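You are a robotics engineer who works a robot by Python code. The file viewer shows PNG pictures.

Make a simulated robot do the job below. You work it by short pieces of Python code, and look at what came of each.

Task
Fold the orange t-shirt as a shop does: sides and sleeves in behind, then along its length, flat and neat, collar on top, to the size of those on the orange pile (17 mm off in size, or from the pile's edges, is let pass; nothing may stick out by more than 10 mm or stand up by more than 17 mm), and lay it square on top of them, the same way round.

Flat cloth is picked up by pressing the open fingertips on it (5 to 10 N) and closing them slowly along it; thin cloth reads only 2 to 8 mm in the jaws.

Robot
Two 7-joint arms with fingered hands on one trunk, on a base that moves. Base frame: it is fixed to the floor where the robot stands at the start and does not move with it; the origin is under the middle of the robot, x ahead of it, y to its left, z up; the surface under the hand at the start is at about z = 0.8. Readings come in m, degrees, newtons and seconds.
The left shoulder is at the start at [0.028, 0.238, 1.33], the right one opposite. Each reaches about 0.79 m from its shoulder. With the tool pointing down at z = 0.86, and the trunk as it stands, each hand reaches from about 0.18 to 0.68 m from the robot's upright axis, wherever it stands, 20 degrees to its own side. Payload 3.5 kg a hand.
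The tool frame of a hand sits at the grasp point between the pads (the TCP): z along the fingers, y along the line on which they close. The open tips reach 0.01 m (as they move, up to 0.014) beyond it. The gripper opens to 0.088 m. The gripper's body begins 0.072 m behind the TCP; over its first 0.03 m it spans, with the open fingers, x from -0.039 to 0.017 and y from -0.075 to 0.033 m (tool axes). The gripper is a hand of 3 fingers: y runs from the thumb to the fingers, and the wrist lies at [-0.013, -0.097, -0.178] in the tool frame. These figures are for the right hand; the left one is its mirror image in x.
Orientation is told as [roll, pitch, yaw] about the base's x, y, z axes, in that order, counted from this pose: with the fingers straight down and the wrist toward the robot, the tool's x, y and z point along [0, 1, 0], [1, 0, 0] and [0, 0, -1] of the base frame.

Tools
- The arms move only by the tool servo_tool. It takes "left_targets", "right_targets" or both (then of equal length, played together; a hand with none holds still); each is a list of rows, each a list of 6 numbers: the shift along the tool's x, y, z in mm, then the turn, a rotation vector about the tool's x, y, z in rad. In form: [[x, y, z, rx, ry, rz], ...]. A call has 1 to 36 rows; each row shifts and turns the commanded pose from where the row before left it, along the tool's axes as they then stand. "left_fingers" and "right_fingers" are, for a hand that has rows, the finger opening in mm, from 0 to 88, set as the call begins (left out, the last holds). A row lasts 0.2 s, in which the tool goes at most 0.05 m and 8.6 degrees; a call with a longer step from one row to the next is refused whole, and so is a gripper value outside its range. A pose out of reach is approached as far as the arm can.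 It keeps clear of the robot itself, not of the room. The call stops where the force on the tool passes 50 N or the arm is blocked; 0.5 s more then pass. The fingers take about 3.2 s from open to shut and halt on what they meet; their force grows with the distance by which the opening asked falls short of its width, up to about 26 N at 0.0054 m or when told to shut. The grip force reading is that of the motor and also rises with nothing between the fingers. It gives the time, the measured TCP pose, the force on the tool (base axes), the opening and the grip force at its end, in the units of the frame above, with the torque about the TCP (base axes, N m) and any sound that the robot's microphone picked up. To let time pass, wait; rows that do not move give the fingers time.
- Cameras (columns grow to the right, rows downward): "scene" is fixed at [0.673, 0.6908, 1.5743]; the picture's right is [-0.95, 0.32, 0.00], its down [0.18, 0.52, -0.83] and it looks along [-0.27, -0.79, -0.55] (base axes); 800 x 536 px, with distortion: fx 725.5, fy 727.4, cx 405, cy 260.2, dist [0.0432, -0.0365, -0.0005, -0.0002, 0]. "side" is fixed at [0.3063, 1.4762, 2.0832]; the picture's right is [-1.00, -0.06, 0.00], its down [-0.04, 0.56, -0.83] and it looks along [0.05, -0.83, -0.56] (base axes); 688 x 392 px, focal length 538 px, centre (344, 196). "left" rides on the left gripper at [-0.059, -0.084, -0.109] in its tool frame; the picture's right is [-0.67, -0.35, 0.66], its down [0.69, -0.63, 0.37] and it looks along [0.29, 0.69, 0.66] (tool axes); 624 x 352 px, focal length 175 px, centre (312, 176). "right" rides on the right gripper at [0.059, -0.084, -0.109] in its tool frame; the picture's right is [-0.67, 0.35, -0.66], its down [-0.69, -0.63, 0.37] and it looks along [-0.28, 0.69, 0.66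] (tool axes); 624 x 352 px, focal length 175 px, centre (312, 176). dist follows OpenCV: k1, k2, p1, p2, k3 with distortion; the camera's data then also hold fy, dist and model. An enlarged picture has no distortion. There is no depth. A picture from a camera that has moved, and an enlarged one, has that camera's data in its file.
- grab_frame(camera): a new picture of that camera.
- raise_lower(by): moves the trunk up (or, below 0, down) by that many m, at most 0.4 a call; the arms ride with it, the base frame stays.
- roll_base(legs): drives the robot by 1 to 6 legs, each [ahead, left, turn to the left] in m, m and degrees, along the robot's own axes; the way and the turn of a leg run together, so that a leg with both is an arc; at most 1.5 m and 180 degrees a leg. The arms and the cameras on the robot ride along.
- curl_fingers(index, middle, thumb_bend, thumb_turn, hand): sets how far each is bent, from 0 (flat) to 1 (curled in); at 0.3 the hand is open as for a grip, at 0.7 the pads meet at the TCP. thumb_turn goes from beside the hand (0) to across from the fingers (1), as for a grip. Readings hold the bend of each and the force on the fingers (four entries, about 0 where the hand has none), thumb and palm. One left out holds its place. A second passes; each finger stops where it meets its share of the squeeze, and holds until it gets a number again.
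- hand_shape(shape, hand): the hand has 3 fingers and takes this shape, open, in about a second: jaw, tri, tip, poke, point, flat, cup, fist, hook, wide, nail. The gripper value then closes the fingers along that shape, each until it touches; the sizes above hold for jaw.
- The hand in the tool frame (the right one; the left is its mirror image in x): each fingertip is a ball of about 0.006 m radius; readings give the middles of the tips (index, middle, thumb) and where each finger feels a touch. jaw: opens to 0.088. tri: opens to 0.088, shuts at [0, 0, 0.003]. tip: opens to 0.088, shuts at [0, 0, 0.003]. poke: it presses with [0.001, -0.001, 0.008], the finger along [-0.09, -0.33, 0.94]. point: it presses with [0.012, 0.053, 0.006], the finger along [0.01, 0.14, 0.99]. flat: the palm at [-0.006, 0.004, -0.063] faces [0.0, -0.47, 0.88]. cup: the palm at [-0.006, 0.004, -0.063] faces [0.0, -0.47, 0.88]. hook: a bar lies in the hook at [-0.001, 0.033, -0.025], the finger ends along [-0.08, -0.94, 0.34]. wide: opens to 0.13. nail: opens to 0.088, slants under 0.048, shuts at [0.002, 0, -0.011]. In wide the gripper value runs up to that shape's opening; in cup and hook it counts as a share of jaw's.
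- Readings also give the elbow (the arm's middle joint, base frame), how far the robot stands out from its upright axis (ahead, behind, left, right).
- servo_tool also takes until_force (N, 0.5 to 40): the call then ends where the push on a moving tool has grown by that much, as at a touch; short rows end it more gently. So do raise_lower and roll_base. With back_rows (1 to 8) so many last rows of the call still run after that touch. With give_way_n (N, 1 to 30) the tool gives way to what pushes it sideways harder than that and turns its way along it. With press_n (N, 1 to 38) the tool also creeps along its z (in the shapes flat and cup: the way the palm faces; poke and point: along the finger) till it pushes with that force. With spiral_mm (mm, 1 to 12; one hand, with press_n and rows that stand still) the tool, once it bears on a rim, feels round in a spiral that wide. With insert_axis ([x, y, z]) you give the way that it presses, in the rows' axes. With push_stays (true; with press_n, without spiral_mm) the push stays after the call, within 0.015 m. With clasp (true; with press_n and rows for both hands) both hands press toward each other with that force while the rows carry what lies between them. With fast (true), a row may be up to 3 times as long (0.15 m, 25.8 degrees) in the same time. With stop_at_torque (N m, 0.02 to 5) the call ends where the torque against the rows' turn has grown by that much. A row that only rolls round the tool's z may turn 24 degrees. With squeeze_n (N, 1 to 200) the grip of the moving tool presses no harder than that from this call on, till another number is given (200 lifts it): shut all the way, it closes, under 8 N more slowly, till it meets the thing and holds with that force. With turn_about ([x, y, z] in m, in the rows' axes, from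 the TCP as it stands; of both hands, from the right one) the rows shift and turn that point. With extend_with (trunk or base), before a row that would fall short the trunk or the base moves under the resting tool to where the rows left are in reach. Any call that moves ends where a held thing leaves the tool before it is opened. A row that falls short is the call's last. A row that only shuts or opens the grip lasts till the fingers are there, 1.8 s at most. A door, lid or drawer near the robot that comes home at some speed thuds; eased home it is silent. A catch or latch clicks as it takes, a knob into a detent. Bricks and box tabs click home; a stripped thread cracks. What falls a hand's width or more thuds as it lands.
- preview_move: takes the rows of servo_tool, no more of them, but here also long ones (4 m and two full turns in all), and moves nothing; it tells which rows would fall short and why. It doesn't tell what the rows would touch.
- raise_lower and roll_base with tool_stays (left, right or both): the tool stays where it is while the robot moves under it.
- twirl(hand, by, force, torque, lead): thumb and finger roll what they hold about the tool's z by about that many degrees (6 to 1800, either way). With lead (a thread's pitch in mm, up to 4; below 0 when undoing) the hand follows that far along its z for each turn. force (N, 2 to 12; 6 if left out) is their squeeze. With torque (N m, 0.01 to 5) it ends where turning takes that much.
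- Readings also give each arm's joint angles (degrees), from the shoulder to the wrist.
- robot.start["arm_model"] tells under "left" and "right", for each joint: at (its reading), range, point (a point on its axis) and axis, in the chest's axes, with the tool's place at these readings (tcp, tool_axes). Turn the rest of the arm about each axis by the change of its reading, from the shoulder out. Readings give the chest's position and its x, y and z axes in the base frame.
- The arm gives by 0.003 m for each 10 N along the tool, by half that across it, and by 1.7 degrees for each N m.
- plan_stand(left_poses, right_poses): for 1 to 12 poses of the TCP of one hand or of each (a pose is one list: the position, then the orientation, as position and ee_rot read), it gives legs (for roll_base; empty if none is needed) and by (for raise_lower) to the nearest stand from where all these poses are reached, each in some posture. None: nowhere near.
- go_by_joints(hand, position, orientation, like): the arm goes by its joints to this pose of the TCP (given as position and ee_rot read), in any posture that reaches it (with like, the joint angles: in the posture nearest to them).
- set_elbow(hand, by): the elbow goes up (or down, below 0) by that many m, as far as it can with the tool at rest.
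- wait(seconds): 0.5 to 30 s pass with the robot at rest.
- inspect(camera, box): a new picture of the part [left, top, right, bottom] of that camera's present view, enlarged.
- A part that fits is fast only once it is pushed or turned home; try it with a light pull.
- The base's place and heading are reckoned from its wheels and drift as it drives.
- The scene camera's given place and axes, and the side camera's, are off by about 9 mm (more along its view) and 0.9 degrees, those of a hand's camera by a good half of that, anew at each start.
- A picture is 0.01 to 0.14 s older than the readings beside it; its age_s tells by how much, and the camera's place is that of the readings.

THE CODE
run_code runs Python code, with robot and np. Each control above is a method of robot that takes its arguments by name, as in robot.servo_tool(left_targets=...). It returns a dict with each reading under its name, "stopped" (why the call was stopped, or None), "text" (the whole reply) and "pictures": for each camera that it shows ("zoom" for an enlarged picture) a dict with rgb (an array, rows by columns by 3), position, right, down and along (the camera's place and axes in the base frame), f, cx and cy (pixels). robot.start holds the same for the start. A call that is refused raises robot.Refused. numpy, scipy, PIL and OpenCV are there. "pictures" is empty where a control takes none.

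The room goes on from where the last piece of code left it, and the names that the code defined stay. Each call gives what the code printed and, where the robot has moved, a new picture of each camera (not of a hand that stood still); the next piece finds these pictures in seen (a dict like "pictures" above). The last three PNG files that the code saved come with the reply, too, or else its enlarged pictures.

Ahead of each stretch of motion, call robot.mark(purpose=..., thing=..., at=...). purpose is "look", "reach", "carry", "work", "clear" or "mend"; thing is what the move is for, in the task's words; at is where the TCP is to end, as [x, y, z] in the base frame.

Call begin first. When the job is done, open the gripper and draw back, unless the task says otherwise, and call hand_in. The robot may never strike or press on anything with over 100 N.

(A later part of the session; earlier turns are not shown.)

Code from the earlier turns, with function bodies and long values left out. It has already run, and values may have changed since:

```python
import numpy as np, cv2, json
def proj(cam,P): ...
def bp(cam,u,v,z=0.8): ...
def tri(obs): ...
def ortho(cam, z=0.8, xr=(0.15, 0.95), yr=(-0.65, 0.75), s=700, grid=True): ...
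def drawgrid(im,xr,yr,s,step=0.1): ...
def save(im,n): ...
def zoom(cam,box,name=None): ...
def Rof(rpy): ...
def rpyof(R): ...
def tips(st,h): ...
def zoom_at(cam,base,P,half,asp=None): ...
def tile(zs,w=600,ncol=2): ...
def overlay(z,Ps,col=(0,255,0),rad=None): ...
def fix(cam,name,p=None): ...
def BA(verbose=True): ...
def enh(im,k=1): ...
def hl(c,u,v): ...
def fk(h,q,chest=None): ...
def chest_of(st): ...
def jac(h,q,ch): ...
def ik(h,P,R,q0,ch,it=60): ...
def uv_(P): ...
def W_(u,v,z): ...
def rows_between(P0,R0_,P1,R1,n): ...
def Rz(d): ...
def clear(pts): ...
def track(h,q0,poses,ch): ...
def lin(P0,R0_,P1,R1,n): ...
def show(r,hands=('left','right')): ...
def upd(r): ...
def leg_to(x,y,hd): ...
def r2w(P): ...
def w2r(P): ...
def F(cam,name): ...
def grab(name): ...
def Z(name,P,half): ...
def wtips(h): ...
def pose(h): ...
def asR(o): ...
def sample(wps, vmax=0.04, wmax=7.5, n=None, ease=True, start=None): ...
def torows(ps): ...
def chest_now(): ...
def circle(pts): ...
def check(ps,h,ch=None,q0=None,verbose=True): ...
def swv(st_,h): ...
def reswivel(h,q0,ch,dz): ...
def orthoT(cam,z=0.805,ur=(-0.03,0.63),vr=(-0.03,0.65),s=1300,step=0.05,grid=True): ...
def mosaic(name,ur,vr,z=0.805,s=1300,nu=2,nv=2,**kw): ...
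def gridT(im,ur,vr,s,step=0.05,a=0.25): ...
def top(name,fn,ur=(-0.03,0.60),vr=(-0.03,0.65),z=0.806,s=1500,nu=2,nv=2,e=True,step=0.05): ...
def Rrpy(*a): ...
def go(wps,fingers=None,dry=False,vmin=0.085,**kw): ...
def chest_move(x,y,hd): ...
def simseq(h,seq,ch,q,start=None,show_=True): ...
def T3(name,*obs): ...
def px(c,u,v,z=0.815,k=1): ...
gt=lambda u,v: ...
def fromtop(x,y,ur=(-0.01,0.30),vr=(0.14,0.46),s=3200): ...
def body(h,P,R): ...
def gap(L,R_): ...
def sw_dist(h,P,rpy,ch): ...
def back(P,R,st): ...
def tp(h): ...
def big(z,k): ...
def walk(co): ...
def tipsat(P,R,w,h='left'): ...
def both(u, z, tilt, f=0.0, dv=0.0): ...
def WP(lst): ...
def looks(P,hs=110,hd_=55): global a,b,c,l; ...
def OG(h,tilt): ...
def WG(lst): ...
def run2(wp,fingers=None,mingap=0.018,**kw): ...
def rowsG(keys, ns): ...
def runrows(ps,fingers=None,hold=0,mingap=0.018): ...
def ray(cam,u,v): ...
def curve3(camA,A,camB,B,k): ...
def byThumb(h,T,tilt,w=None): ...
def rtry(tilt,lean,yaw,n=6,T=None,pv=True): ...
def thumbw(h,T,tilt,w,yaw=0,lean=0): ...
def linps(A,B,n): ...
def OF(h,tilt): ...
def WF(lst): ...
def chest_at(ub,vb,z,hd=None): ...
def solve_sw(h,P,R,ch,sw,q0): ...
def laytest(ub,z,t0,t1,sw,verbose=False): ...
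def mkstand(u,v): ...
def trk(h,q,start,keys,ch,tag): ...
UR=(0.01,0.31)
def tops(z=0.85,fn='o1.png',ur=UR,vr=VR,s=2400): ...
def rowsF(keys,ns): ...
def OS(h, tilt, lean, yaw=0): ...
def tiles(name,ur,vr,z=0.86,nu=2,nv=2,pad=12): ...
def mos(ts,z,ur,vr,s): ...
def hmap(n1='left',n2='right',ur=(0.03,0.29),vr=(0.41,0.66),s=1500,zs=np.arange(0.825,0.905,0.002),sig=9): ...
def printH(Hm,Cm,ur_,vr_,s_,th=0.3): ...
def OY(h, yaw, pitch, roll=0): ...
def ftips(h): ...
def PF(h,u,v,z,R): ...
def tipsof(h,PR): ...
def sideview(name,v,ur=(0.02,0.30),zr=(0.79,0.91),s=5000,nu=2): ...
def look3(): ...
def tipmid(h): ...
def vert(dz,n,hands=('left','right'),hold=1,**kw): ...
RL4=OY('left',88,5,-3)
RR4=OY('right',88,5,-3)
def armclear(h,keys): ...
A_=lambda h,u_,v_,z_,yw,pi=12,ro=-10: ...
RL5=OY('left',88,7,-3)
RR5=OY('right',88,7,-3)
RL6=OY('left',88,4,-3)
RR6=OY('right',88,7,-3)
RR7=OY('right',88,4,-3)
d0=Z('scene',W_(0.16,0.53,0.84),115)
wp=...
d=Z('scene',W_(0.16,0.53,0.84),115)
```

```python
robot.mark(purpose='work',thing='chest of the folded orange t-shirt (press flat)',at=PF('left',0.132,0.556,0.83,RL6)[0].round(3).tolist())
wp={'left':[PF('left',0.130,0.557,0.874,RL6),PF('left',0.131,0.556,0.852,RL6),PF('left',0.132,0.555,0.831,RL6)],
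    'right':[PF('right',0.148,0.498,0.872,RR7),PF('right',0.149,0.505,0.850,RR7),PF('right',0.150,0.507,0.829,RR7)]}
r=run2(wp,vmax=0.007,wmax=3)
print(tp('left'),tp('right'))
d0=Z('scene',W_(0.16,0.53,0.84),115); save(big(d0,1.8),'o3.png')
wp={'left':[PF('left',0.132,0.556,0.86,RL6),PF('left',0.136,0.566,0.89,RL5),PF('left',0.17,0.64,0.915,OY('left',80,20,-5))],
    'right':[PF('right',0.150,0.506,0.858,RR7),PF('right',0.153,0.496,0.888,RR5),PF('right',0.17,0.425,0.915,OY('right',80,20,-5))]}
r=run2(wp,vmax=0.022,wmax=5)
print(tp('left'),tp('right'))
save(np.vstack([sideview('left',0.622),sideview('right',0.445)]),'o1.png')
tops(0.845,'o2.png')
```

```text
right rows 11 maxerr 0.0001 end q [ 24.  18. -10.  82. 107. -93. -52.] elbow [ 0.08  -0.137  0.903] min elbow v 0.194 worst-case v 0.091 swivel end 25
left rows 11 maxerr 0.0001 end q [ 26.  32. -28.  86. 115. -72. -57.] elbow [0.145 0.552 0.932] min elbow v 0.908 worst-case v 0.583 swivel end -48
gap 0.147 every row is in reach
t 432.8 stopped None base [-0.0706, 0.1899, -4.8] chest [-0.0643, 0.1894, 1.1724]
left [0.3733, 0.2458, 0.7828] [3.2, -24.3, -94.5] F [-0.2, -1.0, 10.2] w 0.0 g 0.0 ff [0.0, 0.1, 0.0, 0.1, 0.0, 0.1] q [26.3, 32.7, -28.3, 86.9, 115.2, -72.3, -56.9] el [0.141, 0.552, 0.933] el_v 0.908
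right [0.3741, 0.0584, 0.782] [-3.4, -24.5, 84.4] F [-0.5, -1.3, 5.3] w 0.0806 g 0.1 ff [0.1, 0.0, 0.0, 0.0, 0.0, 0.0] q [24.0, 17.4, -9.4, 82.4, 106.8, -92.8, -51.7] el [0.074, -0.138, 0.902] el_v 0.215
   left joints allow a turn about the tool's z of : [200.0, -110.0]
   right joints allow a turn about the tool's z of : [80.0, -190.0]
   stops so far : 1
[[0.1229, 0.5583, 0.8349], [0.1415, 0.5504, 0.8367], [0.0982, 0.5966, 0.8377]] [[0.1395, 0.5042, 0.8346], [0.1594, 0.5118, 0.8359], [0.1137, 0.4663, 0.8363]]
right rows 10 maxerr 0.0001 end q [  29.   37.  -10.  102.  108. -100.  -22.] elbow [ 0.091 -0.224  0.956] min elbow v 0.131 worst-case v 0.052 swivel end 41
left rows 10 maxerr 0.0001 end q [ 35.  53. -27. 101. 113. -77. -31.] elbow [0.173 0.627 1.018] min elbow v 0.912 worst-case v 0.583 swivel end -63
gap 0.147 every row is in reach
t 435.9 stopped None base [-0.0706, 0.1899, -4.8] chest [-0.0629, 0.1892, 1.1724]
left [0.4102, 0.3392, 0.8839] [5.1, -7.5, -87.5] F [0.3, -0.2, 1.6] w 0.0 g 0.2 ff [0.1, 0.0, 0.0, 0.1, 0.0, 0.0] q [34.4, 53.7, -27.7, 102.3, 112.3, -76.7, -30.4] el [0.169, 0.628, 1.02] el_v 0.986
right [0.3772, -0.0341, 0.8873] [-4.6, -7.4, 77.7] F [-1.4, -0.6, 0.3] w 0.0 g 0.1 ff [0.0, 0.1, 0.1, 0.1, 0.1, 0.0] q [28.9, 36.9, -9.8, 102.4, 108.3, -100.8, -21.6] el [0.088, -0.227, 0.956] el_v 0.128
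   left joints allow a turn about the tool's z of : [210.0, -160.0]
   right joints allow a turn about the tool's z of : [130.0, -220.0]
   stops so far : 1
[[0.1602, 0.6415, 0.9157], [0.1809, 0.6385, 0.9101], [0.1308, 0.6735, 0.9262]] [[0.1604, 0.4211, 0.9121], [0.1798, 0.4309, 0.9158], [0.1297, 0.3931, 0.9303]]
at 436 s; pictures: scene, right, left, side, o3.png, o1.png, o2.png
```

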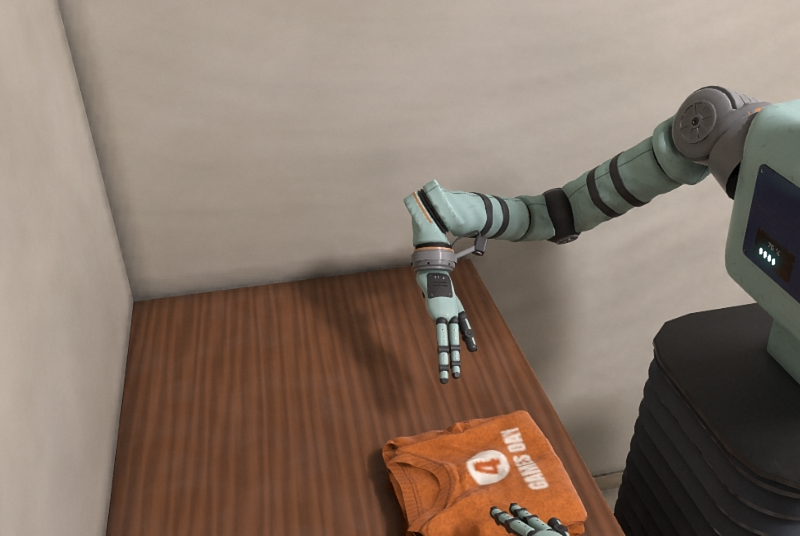

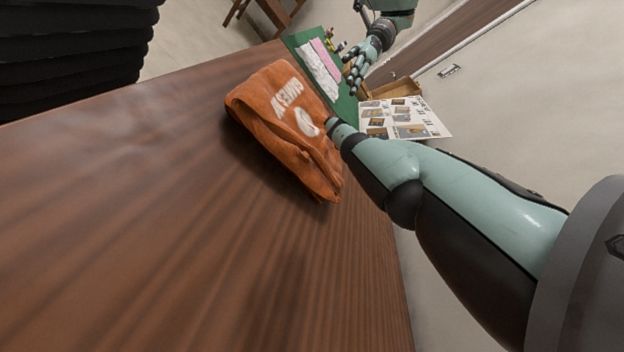

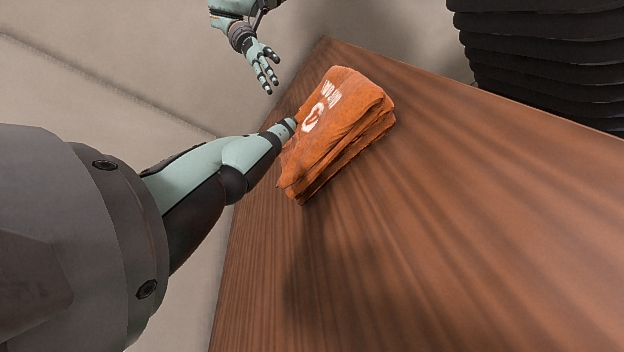

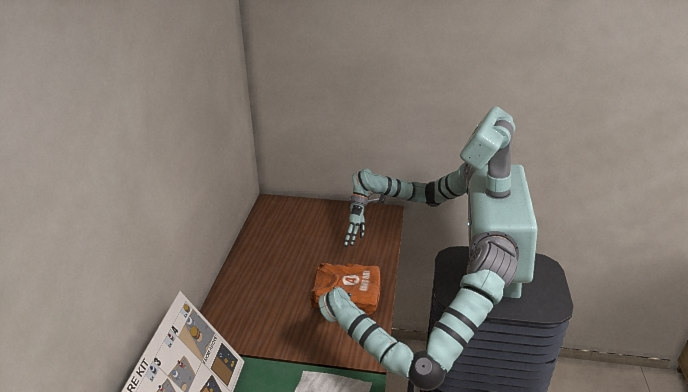

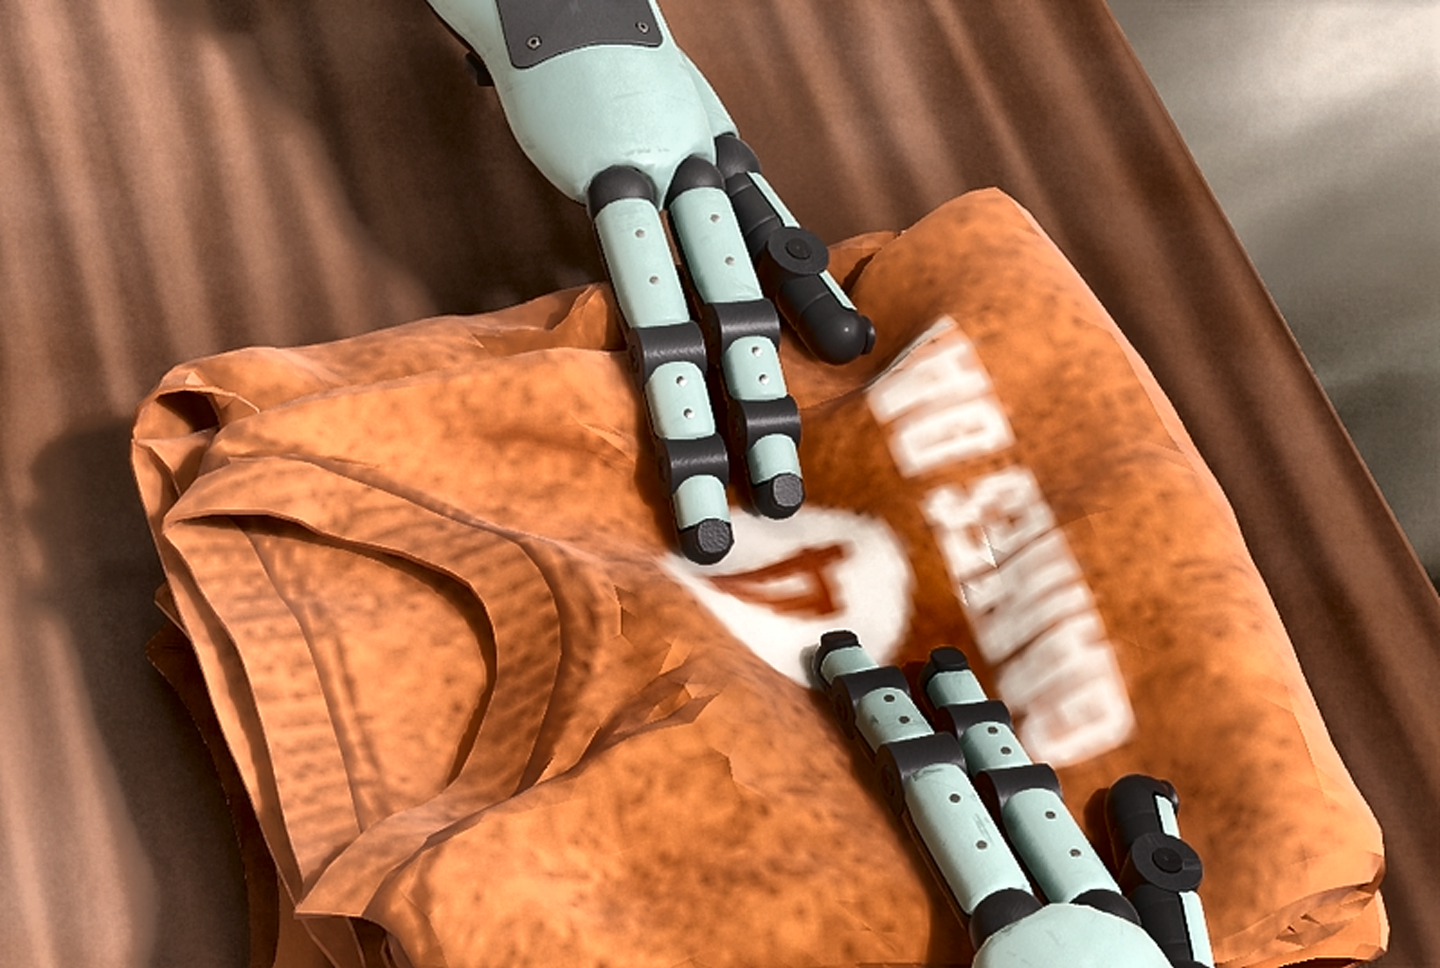

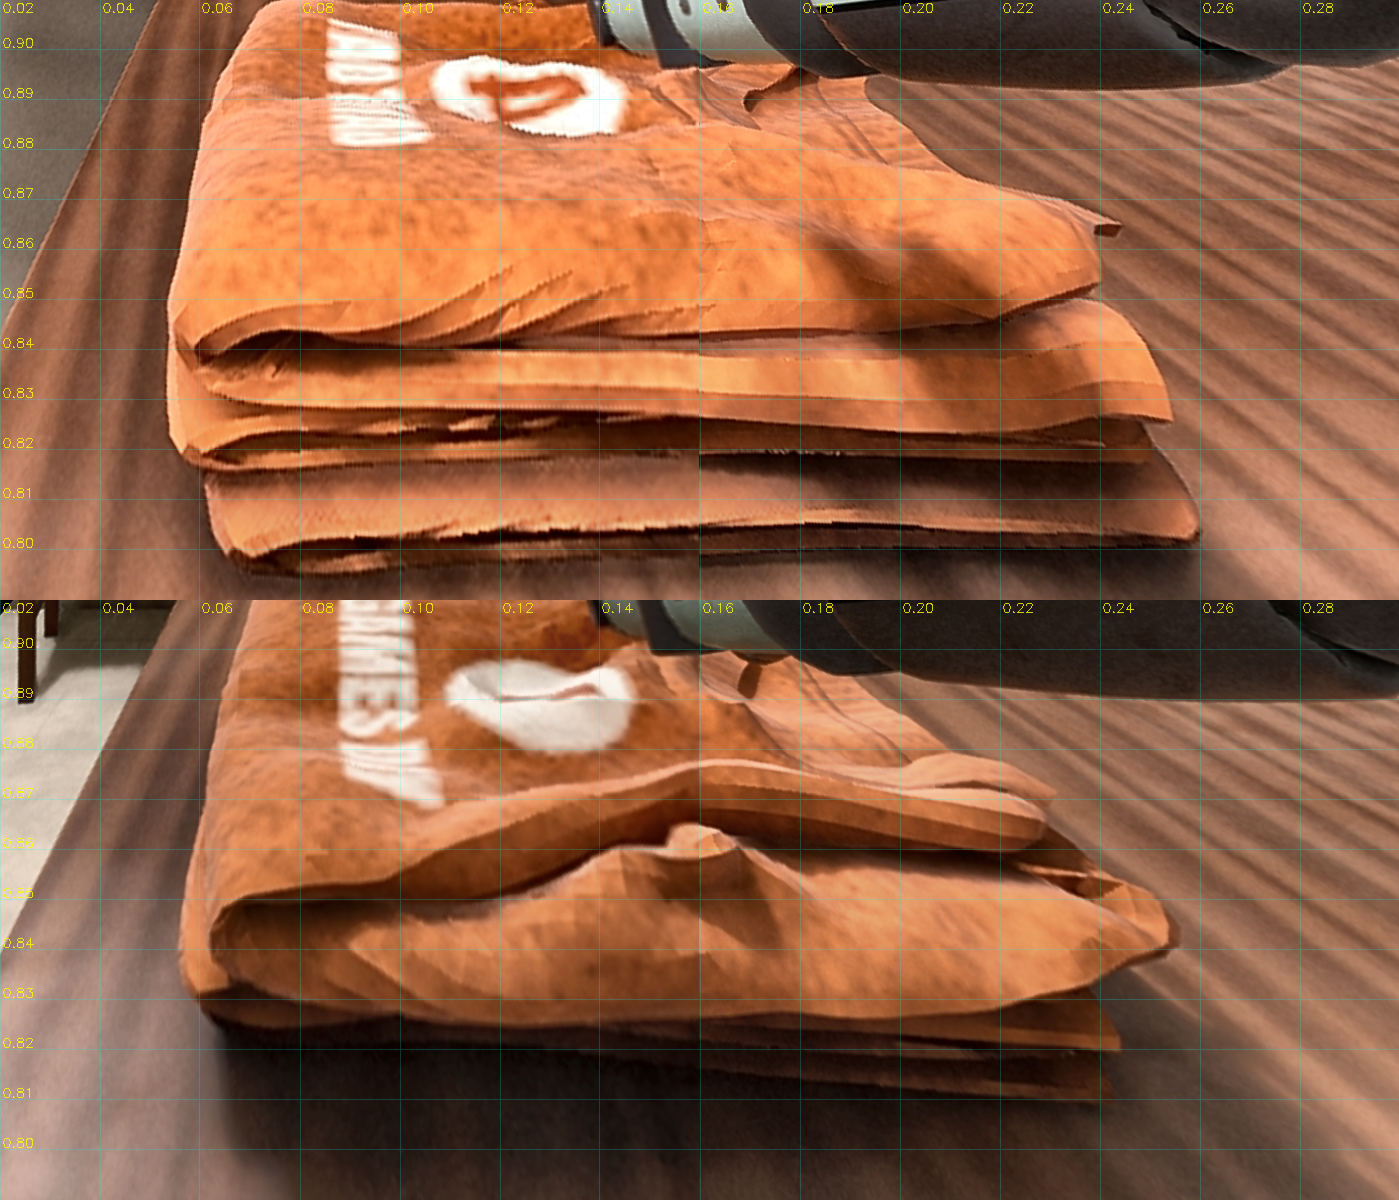

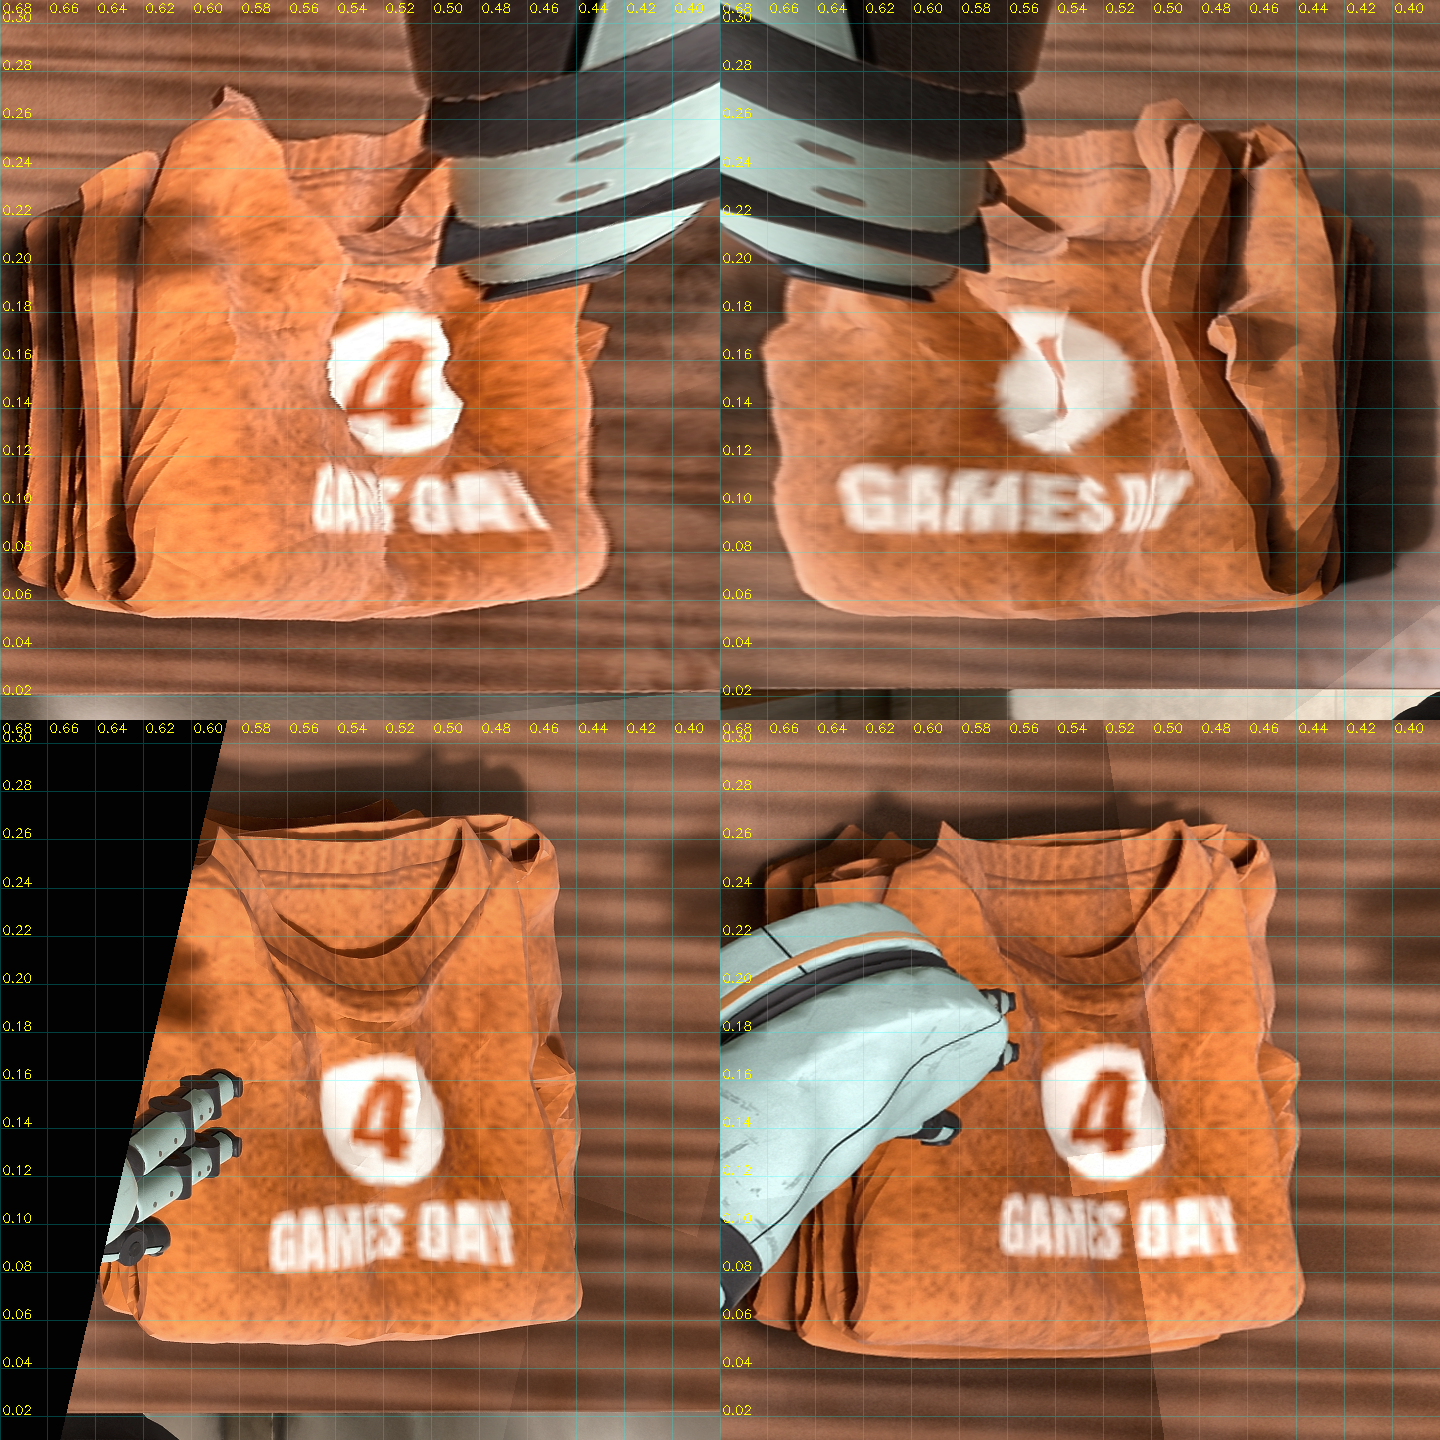

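```python
robot.mark(purpose='look',thing='width and height of the folded orange t-shirt',at=W_(0.18,0.645,0.945).round(3).tolist())
wp={'left':[(W_(0.18,0.645,0.945),OS('left',-15,18))],'right':[(W_(0.18,0.424,0.945),OS('right',-15,18))]}
sp=sample(wp,0.035,7.5)
for h in sp: print(h,min(min(t_[2] for t_ in tipsof(h,PR)) for PR in sp[h]))
r=run2(wp,vmax=0.035)
for h in('left','right'): c_=grab(h); print(uv_(c_['position']),c_['position'][2])
tops(0.84)
Hm,Cm,ur_,vr_,s_=hmap(zs=np.arange(0.815,0.885,0.002)); printH(Hm,Cm,ur_,vr_,s_,0.35)
a=top('left',None,ur=UR,vr=(0.55,0.67),z=0.835,s=4500,nu=3,nv=1,step=0.01); b=top('right',None,ur=UR,vr=(0.40,0.52),z=0.835,s=4500,nu=3,nv=1,step=0.01)
save(np.hstack([a,b]),'o2.png')
```

```text
left 0.91
right 0.912
right rows 14 maxerr 0.0001 end q [  46.   37.  -27.  110.   87. -112.   93.] elbow [ 0.168 -0.206  1.002] min elbow v 0.131 worst-case v 0.052 swivel end 49
left rows 14 maxerr 0.0002 end q [ 57.  52. -45. 111.  89. -91.  93.] elbow [0.248 0.588 1.076] min elbow v 0.953 worst-case v 0.519 swivel end -70
gap 0.138 every row is in reach
t 439.2 stopped None base [-0.0706, 0.1899, -4.8] chest [-0.0624, 0.1891, 1.1723]
left [0.4222, 0.2615, 0.945] [-18.7, 14.3, -9.7] F [-0.5, 2.2, 2.6] w 0.0 g 0.1 ff [0.0, 0.0, 0.0, 0.1, 0.1, 0.0] q [56.8, 52.0, -45.0, 111.5, 88.8, -91.6, 93.3] el [0.244, 0.587, 1.077] el_v 0.952
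right [0.403, 0.0419, 0.9444] [18.9, 14.2, -0.3] F [0.6, -0.7, 0.5] w 0.0 g 0.0 ff [0.0, 0.0, 0.1, 0.1, 0.0, 0.0] q [46.0, 36.8, -27.0, 111.0, 87.2, -112.7, 93.5] el [0.163, -0.209, 1.002] el_v 0.152
   left joints allow a turn about the tool's z of : [120.0, -100.0]
   right joints allow a turn about the tool's z of : [100.0, -130.0]
   stops so far : 1
[0.122 0.63 ] 1.0847508575348488
[0.138 0.44 ] 1.07236541849261
  u \ v 0.640 0.625 0.610 0.595 0.580 0.565 0.550 0.535 0.520 0.505 0.490 0.475 0.460 0.445 0.430 0.415
  0.270     .     .     .     .    31    31    29    31    21     .     .    35    33     .    17    17
  0.255     .     .    53    53    29    37    37    39    39    47    21     .     .    35    17    15
  0.240     .    49    51    55    27     .    37    37    37    45    47    47    43    33    17    15
  0.225    37     .     .    55    49    41    41    37     .    43    45    45    45    31    15    15
  0.210    35    49    51     .    33    49    47    45    47    45    43     .    47    29     .    15
  0.195     .    49    53    57    61    51    49    49    51    45     .    17    51    29    29    15
  0.180    39    49    57    57    59    57    51    51    51    45    77    51    51     .     .     .
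  0.165    41     .    59    57    57    55    47    49    51    45    45    51    51    51     .     .
  0.150     .     .    61    59    57    53    47    47    49    45    45    53    51    15     .     .
  0.135     .     .    59    59    57    53    49    47    49    49    45    79    47     .    19     .
  0.120    43    49    59    59    59    55    51    49    49    47    45    49    45    21    21    19
  0.105     .    49    59    61    61    57    39    49    45    45    47    49    51     .    35    85
  0.090     .    49     .    61    59    57    55    51    45    45    51    53    53    49     .     .
  0.075    41    49    59    59    59    57    53    51    47    49    51    53    53    49    21    19
  0.060     .    65    47    59    57    71     .    51     .    49    51    39    35    33     .     .
  0.045     .     .     .     .     .     .     .     .     .     .    21    15    19     .     .     .
at 439 s; pictures: scene, right, left, side, o1.png, o2.png
```

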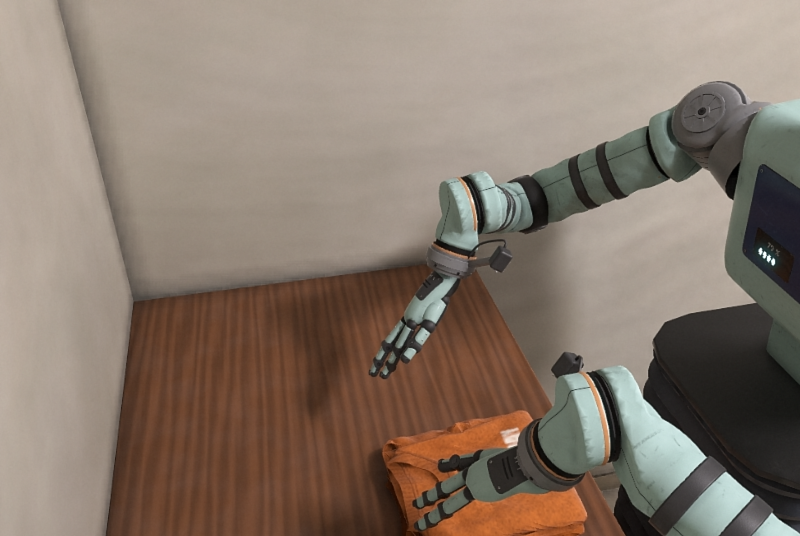

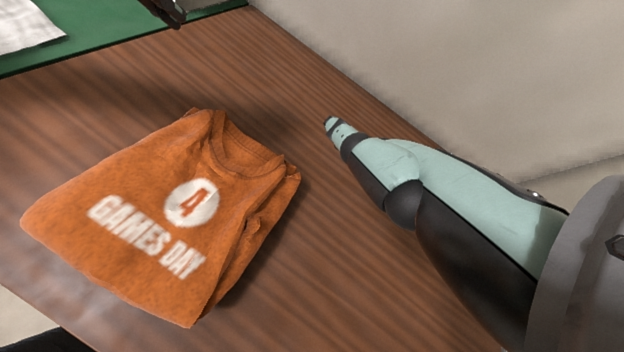

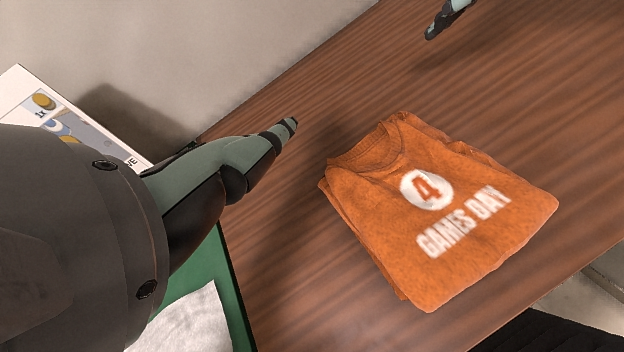

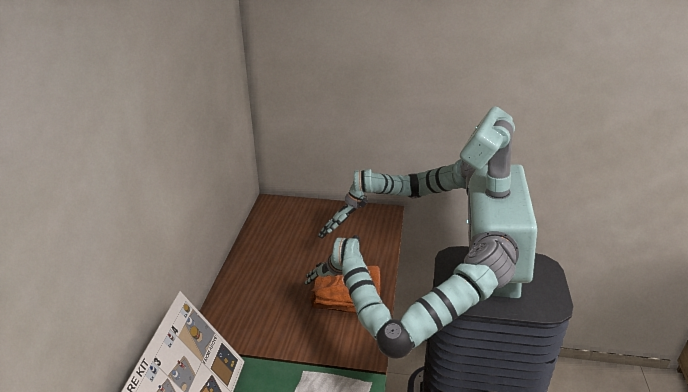

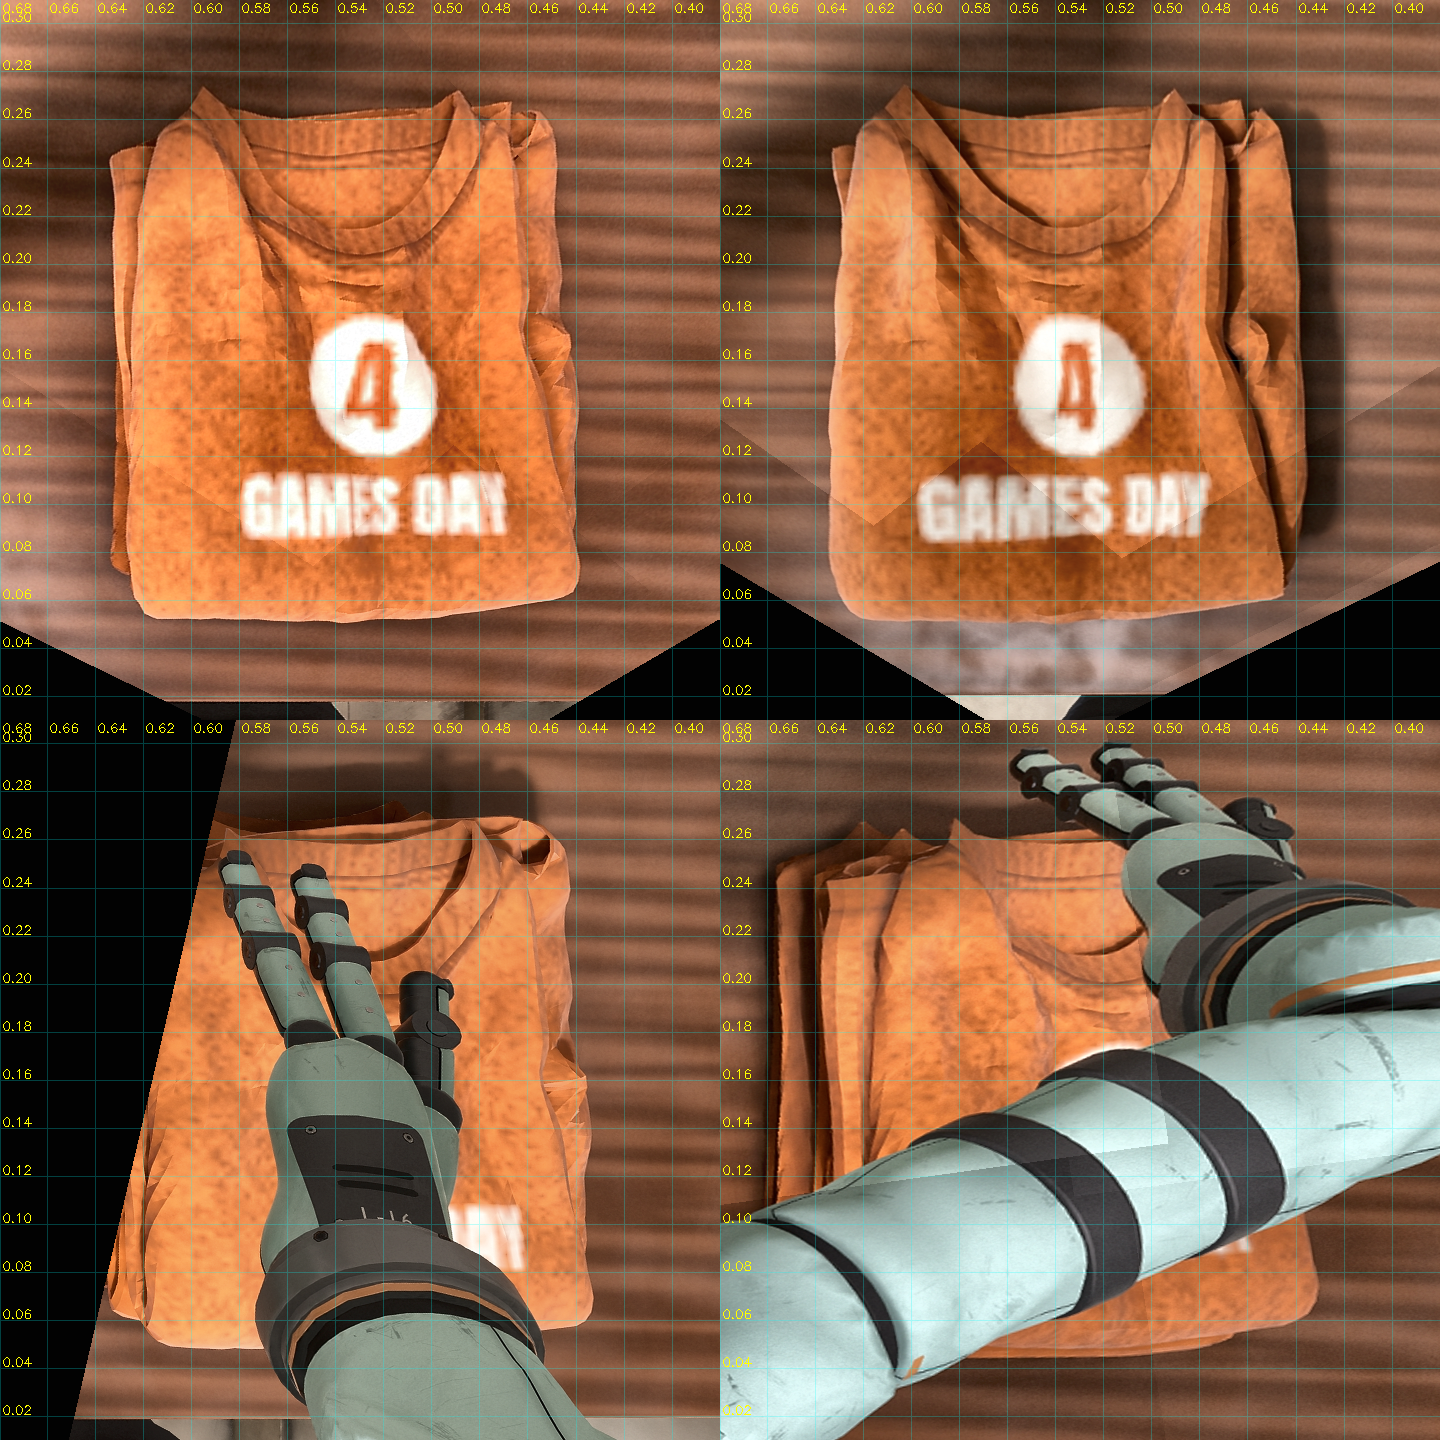

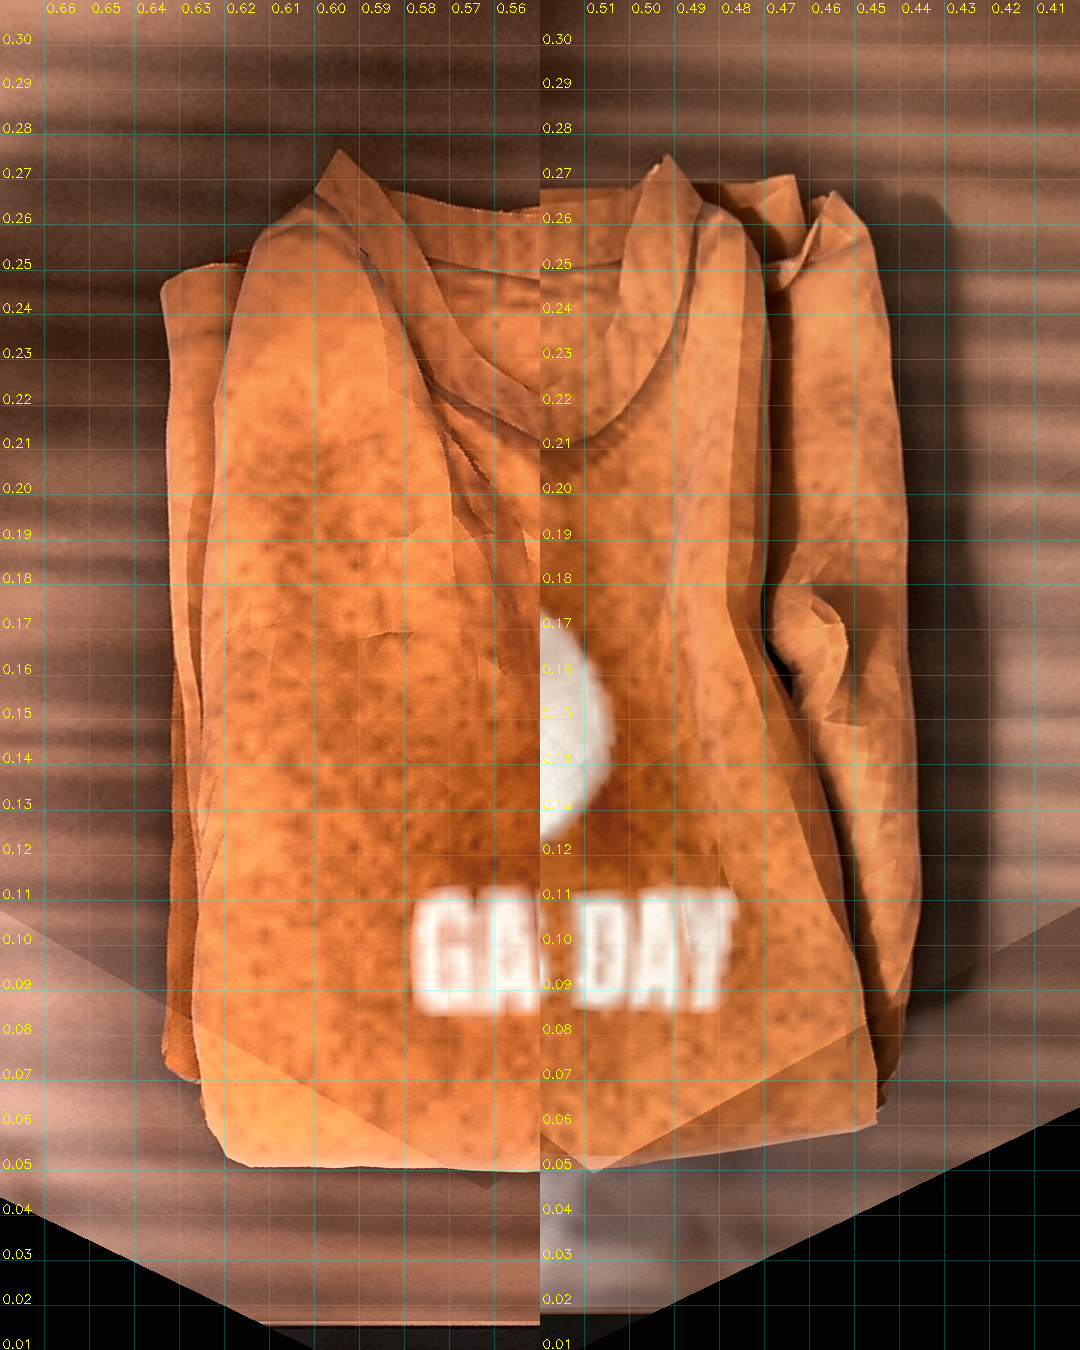

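```python
robot.mark(purpose='work',thing='sides of the lower half of the orange t-shirt (tuck in)',at=A_('right',0.15,0.47,0.828,56)[0].round(3).tolist())
wp={'left':[A_('left',0.232,0.652,0.90,35,20,-8),A_('left',0.222,0.649,0.856,45)],
    'right':[A_('right',0.175,0.42,0.90,38,20,-8),A_('right',0.15,0.423,0.856,46)]}
sp=sample(wp,0.03,7)
for h in sp: print(h,[min(t_[2] for t_ in tipsof(h,PR)) for PR in sp[h]])
r=run2(wp,vmax=0.03,wmax=7)
print(tp('left'),tp('right'))
wp={'left':[A_('left',0.222,0.637,0.842,45),A_('left',0.222,0.623,0.836,46),A_('left',0.222,0.600,0.835,48)],
    'right':[A_('right',0.15,0.435,0.841,46),A_('right',0.15,0.450,0.835,50),A_('right',0.15,0.474,0.834,57)]}
r=run2(wp,vmax=0.006,wmax=4)
print(tp('left'),tp('right'))
look3()
```

```text
left [0.933, 0.935, 0.937, 0.938, 0.936, 0.932, 0.925, 0.917, 0.907, 0.896, 0.88, 0.862, 0.852]
right [0.935, 0.937, 0.94, 0.941, 0.94, 0.937, 0.931, 0.923, 0.912, 0.899, 0.882, 0.864, 0.854]
right rows 12 maxerr 0.0001 end q [  6.  44. -24. 123.  53. -53.   2.] elbow [-0.029 -0.252  0.942] min elbow v 0.093 worst-case v 0.034 swivel end 53
left rows 12 maxerr 0.0001 end q [ 30.  58. -47. 110.  48. -34.  16.] elbow [0.147 0.647 1.018] min elbow v 0.957 worst-case v 0.519 swivel end -77
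gap 0.139 every row is in reach
t 442.1 stopped None base [-0.0706, 0.1899, -4.8] chest [-0.0634, 0.1891, 1.1719]
left [0.4227, 0.3275, 0.8155] [9.8, -15.4, -54.6] F [1.0, -2.3, 2.4] w 0.0 g 0.0 ff [0.1, 0.0, 0.0, 0.0, 0.1, 0.0] q [29.8, 58.7, -46.9, 110.6, 48.6, -34.5, 17.1] el [0.143, 0.647, 1.02] el_v 1.003
right [0.3232, -0.0136, 0.8192] [-10.2, -15.6, 45.9] F [1.4, -0.6, 0.3] w 0.0 g 0.0 ff [0.0, 0.0, 0.1, 0.1, 0.1, 0.0] q [5.8, 43.9, -23.5, 123.7, 53.1, -53.1, 2.2] el [-0.032, -0.255, 0.943] el_v 0.089
   left joints allow a turn about the tool's z of : [20.0, -100.0]
   right joints allow a turn about the tool's z of : [60.0, -310.0]
   stops so far : 1
[[0.2127, 0.6454, 0.8568], [0.2324, 0.6545, 0.8512], [0.1694, 0.6561, 0.8603]] [[0.1412, 0.4249, 0.8542], [0.1614, 0.4212, 0.8604], [0.0973, 0.4163, 0.8641]]
right rows 12 maxerr 0.0002 end q [ 15.  43. -33. 114.  61. -48. -10.] elbow [ 0.016 -0.246  0.944] min elbow v 0.093 worst-case v 0.035 swivel end 55
left rows 12 maxerr 0.0001 end q [ 32.  50. -50. 106.  46. -36.  15.] elbow [0.162 0.615 0.992] min elbow v 0.973 worst-case v 0.552 swivel end -71
gap 0.202 every row is in reach
t 445.0 stopped None base [-0.0706, 0.19, -4.8] chest [-0.0633, 0.1892, 1.172]
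left [0.4225, 0.2809, 0.7951] [10.5, -15.9, -57.8] F [1.1, 0.3, 2.7] w 0.0806 g 0.1 ff [0.0, 0.0, 0.0, 0.0, 0.0, 0.0] q [31.7, 50.4, -49.5, 106.4, 44.8, -35.8, 15.8] el [0.157, 0.615, 0.992] el_v 0.973
right [0.3386, 0.0287, 0.7961] [-10.3, -15.6, 57.0] F [0.7, -1.8, 0.4] w 0.0806 g 0.1 ff [0.0, 0.0, 0.0, 0.0, 0.0, 0.1] q [15.0, 43.5, -33.1, 114.9, 60.8, -47.5, -10.0] el [0.013, -0.25, 0.945] el_v 0.098
   left joints allow a turn about the tool's z of : [20.0, -80.0]
   right joints allow a turn about the tool's z of : [70.0, -310.0]
   stops so far : 1
[[0.2119, 0.6001, 0.8341], [0.2319, 0.6043, 0.8354], [0.1697, 0.61, 0.8397]] [[0.1386, 0.4765, 0.8391], [0.1605, 0.4741, 0.8373], [0.0987, 0.4572, 0.841]]
at 446 s; pictures: scene, right, left, side, o1.png, o2.png, o3.png
```

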